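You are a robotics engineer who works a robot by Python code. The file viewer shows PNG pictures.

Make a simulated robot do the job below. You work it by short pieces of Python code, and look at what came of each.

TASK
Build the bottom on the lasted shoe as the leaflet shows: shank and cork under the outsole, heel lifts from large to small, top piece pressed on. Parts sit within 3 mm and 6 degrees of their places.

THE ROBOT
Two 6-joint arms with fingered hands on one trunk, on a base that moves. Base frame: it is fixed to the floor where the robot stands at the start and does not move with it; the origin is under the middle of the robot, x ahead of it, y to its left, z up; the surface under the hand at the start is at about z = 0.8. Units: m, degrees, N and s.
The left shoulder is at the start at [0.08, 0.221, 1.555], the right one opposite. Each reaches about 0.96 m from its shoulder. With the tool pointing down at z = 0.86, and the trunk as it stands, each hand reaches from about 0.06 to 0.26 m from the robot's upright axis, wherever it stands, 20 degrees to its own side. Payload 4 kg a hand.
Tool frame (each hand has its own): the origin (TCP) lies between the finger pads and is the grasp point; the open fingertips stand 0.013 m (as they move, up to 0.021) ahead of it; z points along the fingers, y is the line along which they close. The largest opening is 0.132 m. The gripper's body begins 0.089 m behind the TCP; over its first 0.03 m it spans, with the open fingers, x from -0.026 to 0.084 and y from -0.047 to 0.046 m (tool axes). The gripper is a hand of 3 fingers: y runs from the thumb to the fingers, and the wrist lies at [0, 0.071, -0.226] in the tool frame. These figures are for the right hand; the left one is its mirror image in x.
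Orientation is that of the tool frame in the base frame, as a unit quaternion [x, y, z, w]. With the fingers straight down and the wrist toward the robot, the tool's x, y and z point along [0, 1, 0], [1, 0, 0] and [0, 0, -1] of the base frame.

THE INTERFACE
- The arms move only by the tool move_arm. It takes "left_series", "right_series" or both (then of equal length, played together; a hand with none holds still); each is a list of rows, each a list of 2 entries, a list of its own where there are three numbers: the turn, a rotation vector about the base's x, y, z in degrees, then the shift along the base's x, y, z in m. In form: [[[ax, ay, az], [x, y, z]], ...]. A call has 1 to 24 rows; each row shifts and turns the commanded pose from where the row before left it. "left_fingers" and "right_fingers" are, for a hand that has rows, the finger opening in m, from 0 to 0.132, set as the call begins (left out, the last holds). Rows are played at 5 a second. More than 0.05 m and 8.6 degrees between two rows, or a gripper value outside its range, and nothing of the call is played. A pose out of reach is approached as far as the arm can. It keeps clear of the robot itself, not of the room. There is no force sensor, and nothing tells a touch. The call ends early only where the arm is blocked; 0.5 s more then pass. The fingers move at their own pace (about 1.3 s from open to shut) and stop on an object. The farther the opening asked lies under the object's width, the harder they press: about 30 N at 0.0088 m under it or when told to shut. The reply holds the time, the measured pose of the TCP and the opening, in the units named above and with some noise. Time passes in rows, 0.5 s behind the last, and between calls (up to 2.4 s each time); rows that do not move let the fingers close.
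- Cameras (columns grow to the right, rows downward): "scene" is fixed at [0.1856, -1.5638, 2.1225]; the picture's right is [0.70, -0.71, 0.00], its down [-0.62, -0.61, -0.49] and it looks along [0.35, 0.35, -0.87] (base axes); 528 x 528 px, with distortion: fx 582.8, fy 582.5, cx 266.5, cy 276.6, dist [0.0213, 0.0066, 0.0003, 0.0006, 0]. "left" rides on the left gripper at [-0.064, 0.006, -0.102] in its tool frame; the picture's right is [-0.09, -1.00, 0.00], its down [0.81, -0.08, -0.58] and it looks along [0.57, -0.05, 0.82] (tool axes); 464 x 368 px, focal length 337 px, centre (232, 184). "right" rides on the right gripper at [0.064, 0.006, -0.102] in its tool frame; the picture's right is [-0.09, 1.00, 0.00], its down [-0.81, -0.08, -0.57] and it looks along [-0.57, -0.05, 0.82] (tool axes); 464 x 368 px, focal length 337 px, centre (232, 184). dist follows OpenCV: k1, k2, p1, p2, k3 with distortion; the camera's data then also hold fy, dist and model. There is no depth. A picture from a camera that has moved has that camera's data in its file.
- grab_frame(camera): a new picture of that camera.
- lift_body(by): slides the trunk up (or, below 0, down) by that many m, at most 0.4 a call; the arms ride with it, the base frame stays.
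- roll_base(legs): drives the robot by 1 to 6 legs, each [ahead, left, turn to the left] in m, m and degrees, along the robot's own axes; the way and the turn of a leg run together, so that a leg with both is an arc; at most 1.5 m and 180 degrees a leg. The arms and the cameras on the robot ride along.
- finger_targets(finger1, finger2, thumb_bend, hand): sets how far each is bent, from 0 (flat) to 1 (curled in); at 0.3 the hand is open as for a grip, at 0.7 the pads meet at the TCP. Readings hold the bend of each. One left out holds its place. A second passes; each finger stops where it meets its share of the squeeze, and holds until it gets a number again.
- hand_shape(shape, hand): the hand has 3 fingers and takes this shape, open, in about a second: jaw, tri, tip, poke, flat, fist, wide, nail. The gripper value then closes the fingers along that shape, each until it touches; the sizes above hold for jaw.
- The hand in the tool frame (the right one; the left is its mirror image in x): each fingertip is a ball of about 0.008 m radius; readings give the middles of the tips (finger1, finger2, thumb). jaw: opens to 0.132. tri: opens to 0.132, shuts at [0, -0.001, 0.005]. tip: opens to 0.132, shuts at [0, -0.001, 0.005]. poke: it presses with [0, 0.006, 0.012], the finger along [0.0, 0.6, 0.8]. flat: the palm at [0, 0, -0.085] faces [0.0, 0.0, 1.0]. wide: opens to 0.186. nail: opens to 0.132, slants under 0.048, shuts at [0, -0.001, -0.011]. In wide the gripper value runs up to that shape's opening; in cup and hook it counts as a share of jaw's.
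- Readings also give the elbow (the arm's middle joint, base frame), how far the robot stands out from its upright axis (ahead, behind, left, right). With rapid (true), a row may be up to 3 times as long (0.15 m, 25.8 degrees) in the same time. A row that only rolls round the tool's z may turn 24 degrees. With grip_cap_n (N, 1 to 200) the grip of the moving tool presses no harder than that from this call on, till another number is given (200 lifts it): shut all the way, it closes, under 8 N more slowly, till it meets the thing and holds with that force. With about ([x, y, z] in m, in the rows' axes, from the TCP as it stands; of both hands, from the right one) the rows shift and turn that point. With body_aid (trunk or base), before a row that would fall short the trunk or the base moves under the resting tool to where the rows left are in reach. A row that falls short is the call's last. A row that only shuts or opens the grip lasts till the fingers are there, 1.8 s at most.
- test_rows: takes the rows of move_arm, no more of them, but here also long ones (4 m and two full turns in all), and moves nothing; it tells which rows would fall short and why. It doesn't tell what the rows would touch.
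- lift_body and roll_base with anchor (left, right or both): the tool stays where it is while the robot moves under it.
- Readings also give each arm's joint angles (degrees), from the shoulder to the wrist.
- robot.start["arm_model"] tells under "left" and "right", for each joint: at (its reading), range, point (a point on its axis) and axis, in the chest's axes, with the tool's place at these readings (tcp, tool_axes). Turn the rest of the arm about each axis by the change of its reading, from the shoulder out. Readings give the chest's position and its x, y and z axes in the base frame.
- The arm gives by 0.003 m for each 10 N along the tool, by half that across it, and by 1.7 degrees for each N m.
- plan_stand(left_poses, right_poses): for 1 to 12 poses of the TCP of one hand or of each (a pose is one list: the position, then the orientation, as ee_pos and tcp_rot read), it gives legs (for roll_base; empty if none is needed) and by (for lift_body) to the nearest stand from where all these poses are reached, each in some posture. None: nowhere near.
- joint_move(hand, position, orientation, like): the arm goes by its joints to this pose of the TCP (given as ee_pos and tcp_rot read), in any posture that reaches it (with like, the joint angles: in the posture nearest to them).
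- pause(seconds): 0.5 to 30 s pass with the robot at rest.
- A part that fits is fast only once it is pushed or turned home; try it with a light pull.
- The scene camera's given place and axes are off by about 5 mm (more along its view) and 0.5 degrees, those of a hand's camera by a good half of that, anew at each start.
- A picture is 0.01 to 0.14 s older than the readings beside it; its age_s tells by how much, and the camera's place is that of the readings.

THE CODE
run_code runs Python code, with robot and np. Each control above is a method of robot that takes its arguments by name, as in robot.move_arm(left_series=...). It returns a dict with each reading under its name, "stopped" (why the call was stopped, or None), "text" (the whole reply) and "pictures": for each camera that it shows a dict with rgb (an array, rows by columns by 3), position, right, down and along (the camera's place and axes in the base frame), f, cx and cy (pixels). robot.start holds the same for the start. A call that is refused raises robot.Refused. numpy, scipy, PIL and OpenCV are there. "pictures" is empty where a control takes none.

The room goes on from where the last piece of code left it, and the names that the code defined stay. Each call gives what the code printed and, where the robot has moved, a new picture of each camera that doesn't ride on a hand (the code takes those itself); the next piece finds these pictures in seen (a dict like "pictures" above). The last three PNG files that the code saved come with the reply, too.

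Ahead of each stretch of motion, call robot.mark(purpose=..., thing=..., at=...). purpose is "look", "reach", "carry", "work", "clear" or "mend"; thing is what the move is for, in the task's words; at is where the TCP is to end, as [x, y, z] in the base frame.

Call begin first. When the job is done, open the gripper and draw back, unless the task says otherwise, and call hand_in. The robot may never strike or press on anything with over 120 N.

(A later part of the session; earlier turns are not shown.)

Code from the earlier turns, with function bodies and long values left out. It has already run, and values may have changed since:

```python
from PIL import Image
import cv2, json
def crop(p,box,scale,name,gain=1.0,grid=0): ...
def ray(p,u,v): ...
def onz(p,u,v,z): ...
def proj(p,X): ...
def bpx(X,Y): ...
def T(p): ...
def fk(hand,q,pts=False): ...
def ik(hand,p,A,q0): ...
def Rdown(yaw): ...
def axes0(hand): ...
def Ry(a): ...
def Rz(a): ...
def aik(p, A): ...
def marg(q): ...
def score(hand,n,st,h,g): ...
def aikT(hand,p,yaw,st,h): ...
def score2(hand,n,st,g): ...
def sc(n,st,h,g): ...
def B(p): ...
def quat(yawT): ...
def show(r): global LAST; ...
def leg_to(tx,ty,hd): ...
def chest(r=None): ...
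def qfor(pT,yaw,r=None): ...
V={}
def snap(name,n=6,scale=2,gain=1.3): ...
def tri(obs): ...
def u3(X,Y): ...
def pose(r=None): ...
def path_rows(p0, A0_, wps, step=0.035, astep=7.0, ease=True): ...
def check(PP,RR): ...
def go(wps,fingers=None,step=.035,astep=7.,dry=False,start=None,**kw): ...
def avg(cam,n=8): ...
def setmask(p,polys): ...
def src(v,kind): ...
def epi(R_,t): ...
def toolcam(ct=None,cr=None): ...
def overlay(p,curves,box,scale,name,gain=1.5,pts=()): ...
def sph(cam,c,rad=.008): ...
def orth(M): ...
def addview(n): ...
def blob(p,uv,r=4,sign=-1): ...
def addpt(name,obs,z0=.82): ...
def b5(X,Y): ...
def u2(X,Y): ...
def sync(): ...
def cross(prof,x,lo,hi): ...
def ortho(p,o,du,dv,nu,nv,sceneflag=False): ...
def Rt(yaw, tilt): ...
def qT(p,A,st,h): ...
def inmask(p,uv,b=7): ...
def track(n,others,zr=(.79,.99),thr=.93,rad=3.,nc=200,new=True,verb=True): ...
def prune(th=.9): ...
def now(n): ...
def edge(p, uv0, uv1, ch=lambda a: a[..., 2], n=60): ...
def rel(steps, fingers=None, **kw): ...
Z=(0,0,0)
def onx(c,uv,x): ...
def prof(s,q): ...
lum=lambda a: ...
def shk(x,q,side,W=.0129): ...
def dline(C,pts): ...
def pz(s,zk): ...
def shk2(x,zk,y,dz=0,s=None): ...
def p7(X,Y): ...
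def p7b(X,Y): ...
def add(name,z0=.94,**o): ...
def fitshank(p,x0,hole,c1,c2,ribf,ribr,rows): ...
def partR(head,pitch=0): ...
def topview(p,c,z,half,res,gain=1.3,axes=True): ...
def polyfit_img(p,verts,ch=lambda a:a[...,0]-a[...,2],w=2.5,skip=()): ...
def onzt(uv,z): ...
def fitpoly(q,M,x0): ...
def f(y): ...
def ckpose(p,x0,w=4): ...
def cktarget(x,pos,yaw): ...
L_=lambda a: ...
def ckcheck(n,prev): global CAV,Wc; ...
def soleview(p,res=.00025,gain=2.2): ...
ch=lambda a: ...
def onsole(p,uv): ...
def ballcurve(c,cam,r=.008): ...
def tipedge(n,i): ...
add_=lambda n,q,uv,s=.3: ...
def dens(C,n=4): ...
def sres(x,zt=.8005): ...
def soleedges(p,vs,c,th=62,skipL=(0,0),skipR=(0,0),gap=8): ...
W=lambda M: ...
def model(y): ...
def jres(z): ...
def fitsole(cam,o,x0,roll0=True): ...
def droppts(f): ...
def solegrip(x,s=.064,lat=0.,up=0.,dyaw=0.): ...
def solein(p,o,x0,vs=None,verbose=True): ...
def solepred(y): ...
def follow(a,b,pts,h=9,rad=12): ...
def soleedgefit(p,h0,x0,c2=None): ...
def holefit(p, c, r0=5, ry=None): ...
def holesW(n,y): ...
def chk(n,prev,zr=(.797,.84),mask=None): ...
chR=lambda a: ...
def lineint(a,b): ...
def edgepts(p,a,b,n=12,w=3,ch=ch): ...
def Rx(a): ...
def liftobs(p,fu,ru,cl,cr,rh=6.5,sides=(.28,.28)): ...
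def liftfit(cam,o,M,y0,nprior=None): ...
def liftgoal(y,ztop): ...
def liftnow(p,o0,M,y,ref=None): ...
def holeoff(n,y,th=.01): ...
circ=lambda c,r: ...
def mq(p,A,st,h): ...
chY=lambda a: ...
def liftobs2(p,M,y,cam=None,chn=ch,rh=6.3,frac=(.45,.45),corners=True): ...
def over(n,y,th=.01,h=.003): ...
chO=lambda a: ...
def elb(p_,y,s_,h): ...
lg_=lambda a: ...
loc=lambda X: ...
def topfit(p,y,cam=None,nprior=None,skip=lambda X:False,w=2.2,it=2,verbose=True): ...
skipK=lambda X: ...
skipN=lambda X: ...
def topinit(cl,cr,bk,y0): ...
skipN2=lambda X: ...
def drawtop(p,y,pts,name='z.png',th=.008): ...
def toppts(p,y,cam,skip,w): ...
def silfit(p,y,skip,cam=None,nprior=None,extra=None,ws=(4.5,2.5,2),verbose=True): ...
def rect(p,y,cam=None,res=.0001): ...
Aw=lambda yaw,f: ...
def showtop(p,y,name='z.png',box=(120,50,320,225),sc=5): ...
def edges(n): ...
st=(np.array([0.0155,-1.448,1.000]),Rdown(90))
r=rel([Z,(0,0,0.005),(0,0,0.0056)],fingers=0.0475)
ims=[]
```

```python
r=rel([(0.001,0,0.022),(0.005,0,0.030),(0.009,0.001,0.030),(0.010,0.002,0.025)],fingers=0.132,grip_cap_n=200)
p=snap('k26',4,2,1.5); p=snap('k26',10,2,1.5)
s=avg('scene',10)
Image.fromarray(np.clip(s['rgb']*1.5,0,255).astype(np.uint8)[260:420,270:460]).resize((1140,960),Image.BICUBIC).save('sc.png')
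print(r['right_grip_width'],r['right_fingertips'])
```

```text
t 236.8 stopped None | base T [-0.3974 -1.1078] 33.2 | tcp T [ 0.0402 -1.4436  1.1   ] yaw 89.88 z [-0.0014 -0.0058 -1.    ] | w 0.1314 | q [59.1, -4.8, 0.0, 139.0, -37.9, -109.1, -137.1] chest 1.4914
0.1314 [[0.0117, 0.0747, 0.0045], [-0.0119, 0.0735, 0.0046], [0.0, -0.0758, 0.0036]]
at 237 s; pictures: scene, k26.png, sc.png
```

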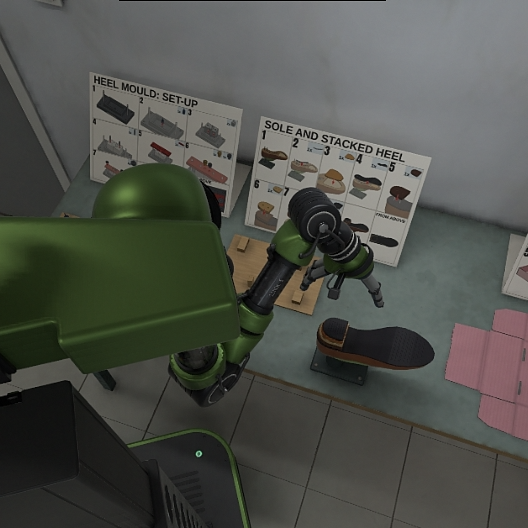

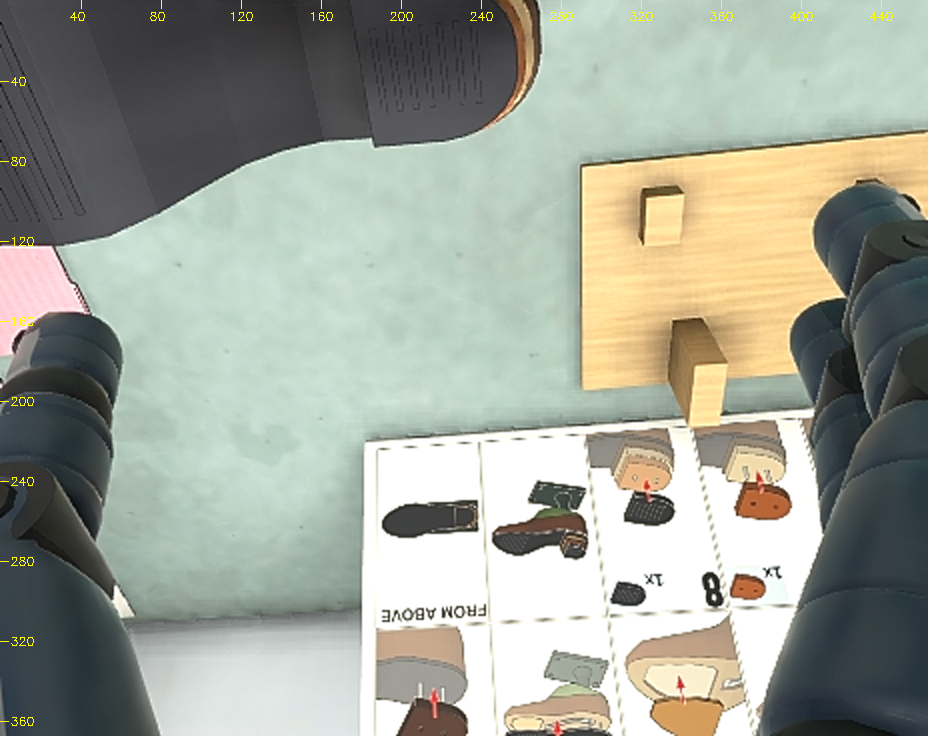

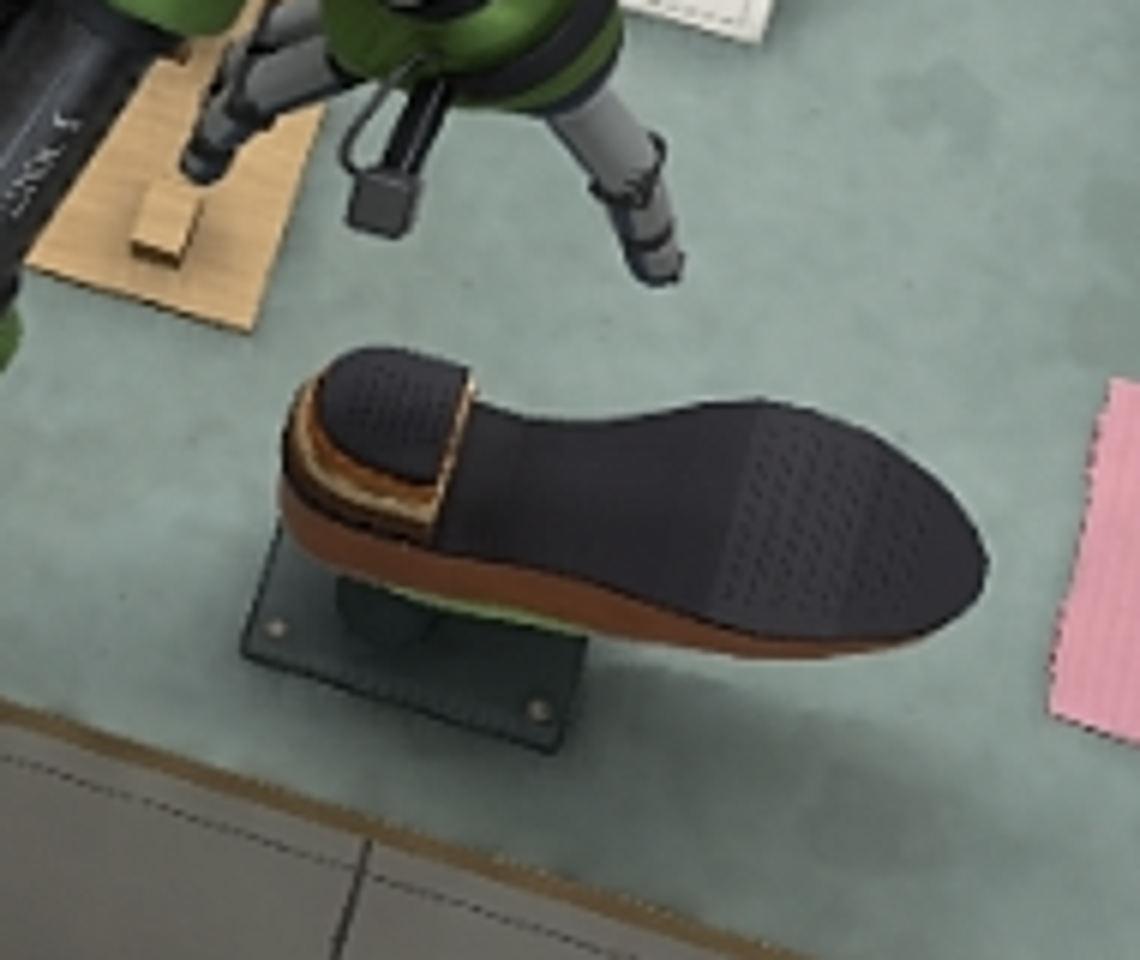

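```python
a=robot.start['pictures']['scene']['rgb'].astype(float); b=s['rgb'].astype(float)
Image.fromarray(np.clip(np.hstack([a,b])*1.4,0,255).astype(np.uint8)).resize((1690,845),Image.BICUBIC).save('cmp.png')
crop(V['k26'],(180,205,420,310),6,'leaf.png',1.1)
```

```text
at 237 s; pictures: cmp.png, leaf.png
```

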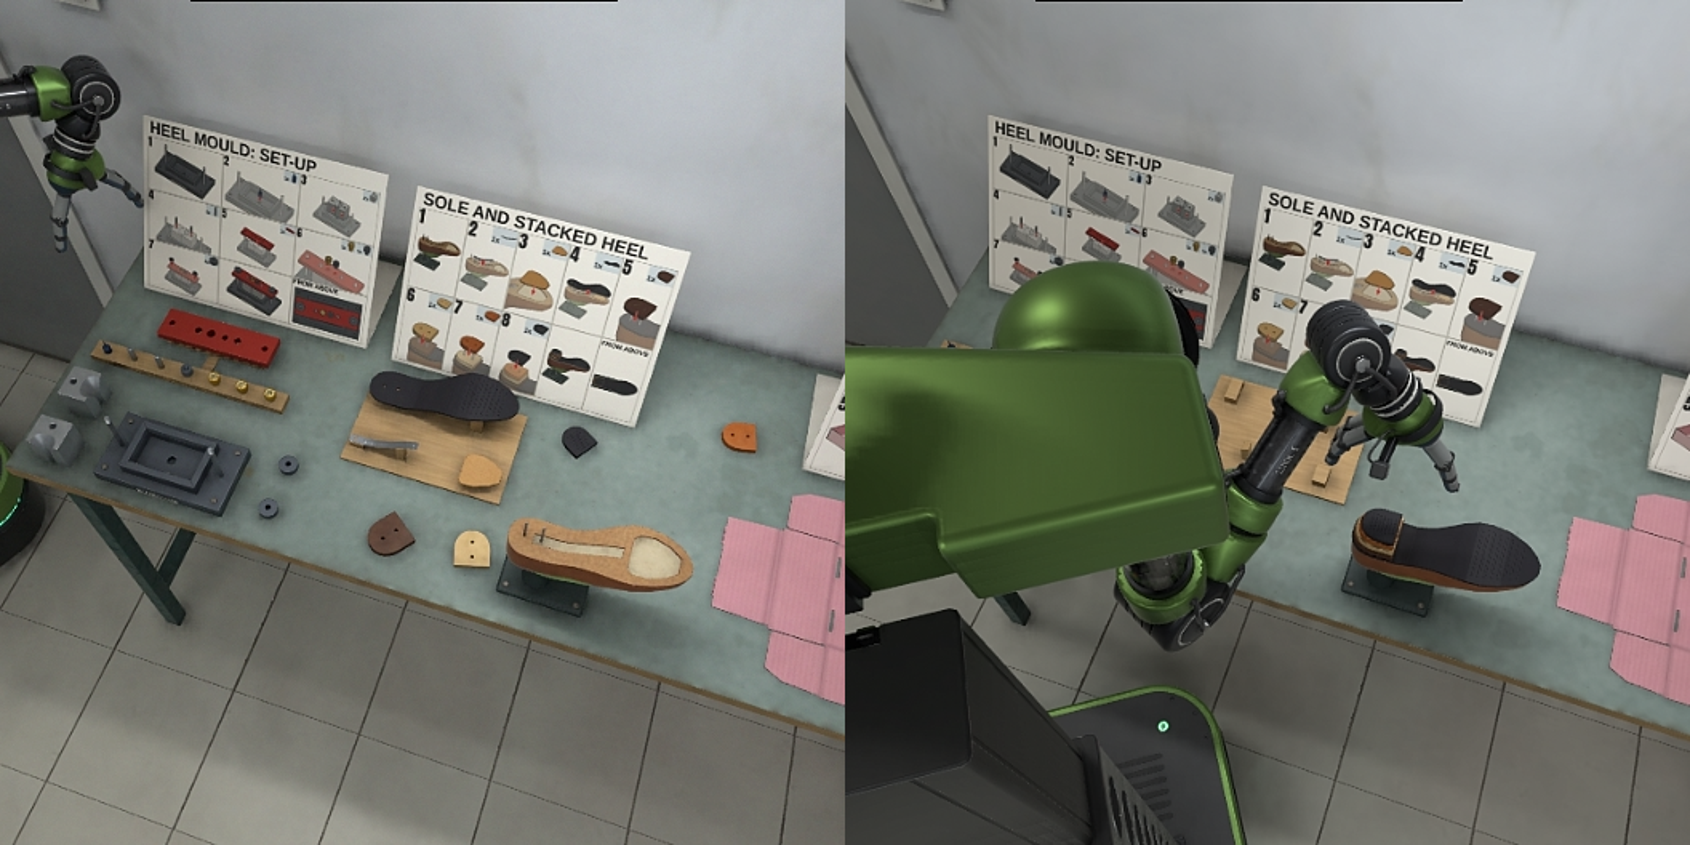

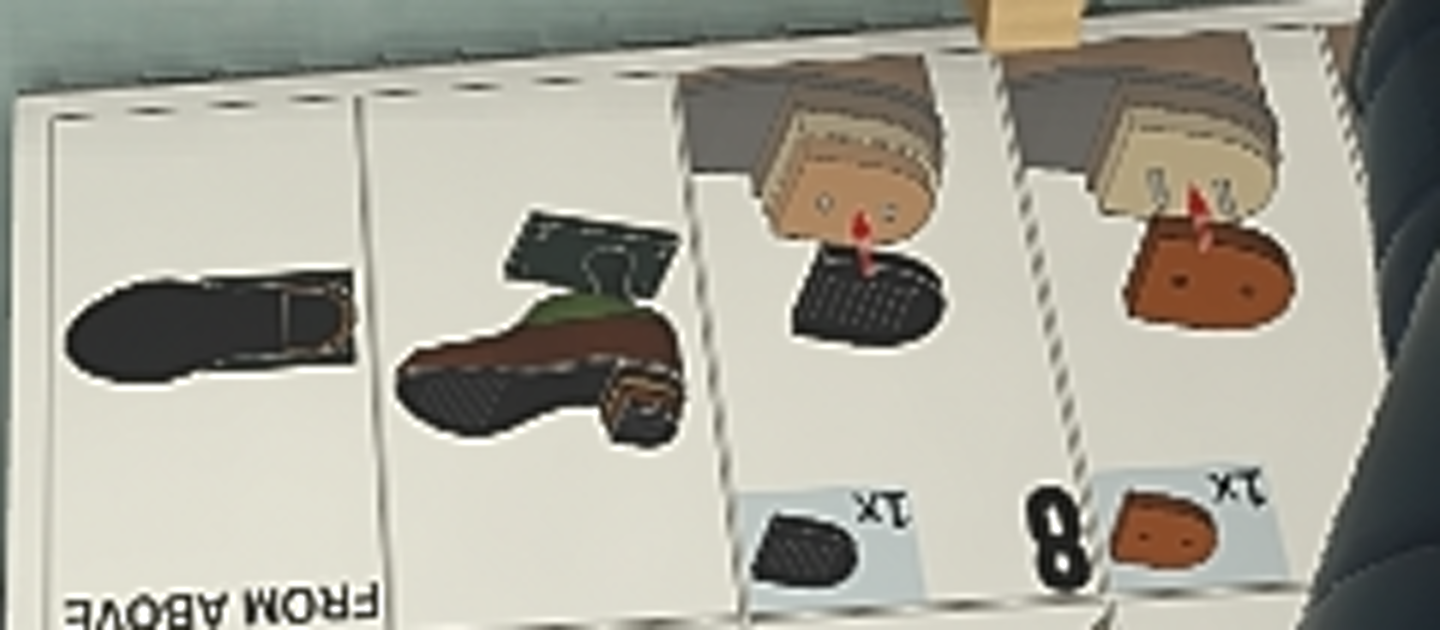

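```python
l=avg('left',6); crop(l,(0,0,464,368),2,'left.png',1.3)
print(l['position'],l['along'])
```

```text
[ 0.1639 -0.8103  0.9737] [-0.3133  0.5927 -0.742 ]
at 237 s; pictures: left.png
```

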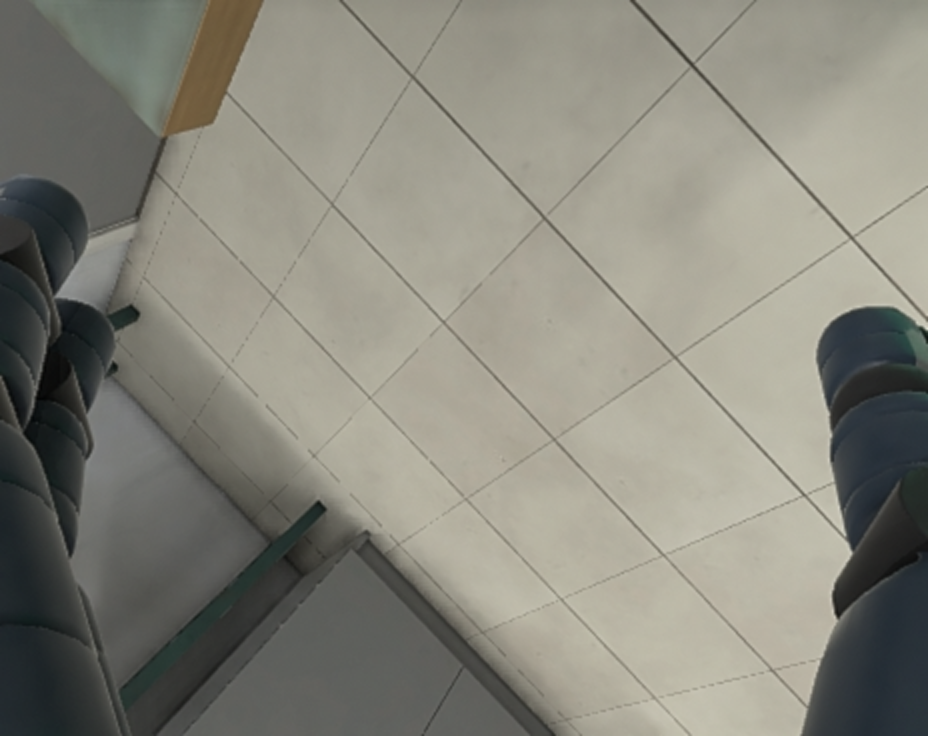

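Request:
hand_in()

```text
Handed in.
```

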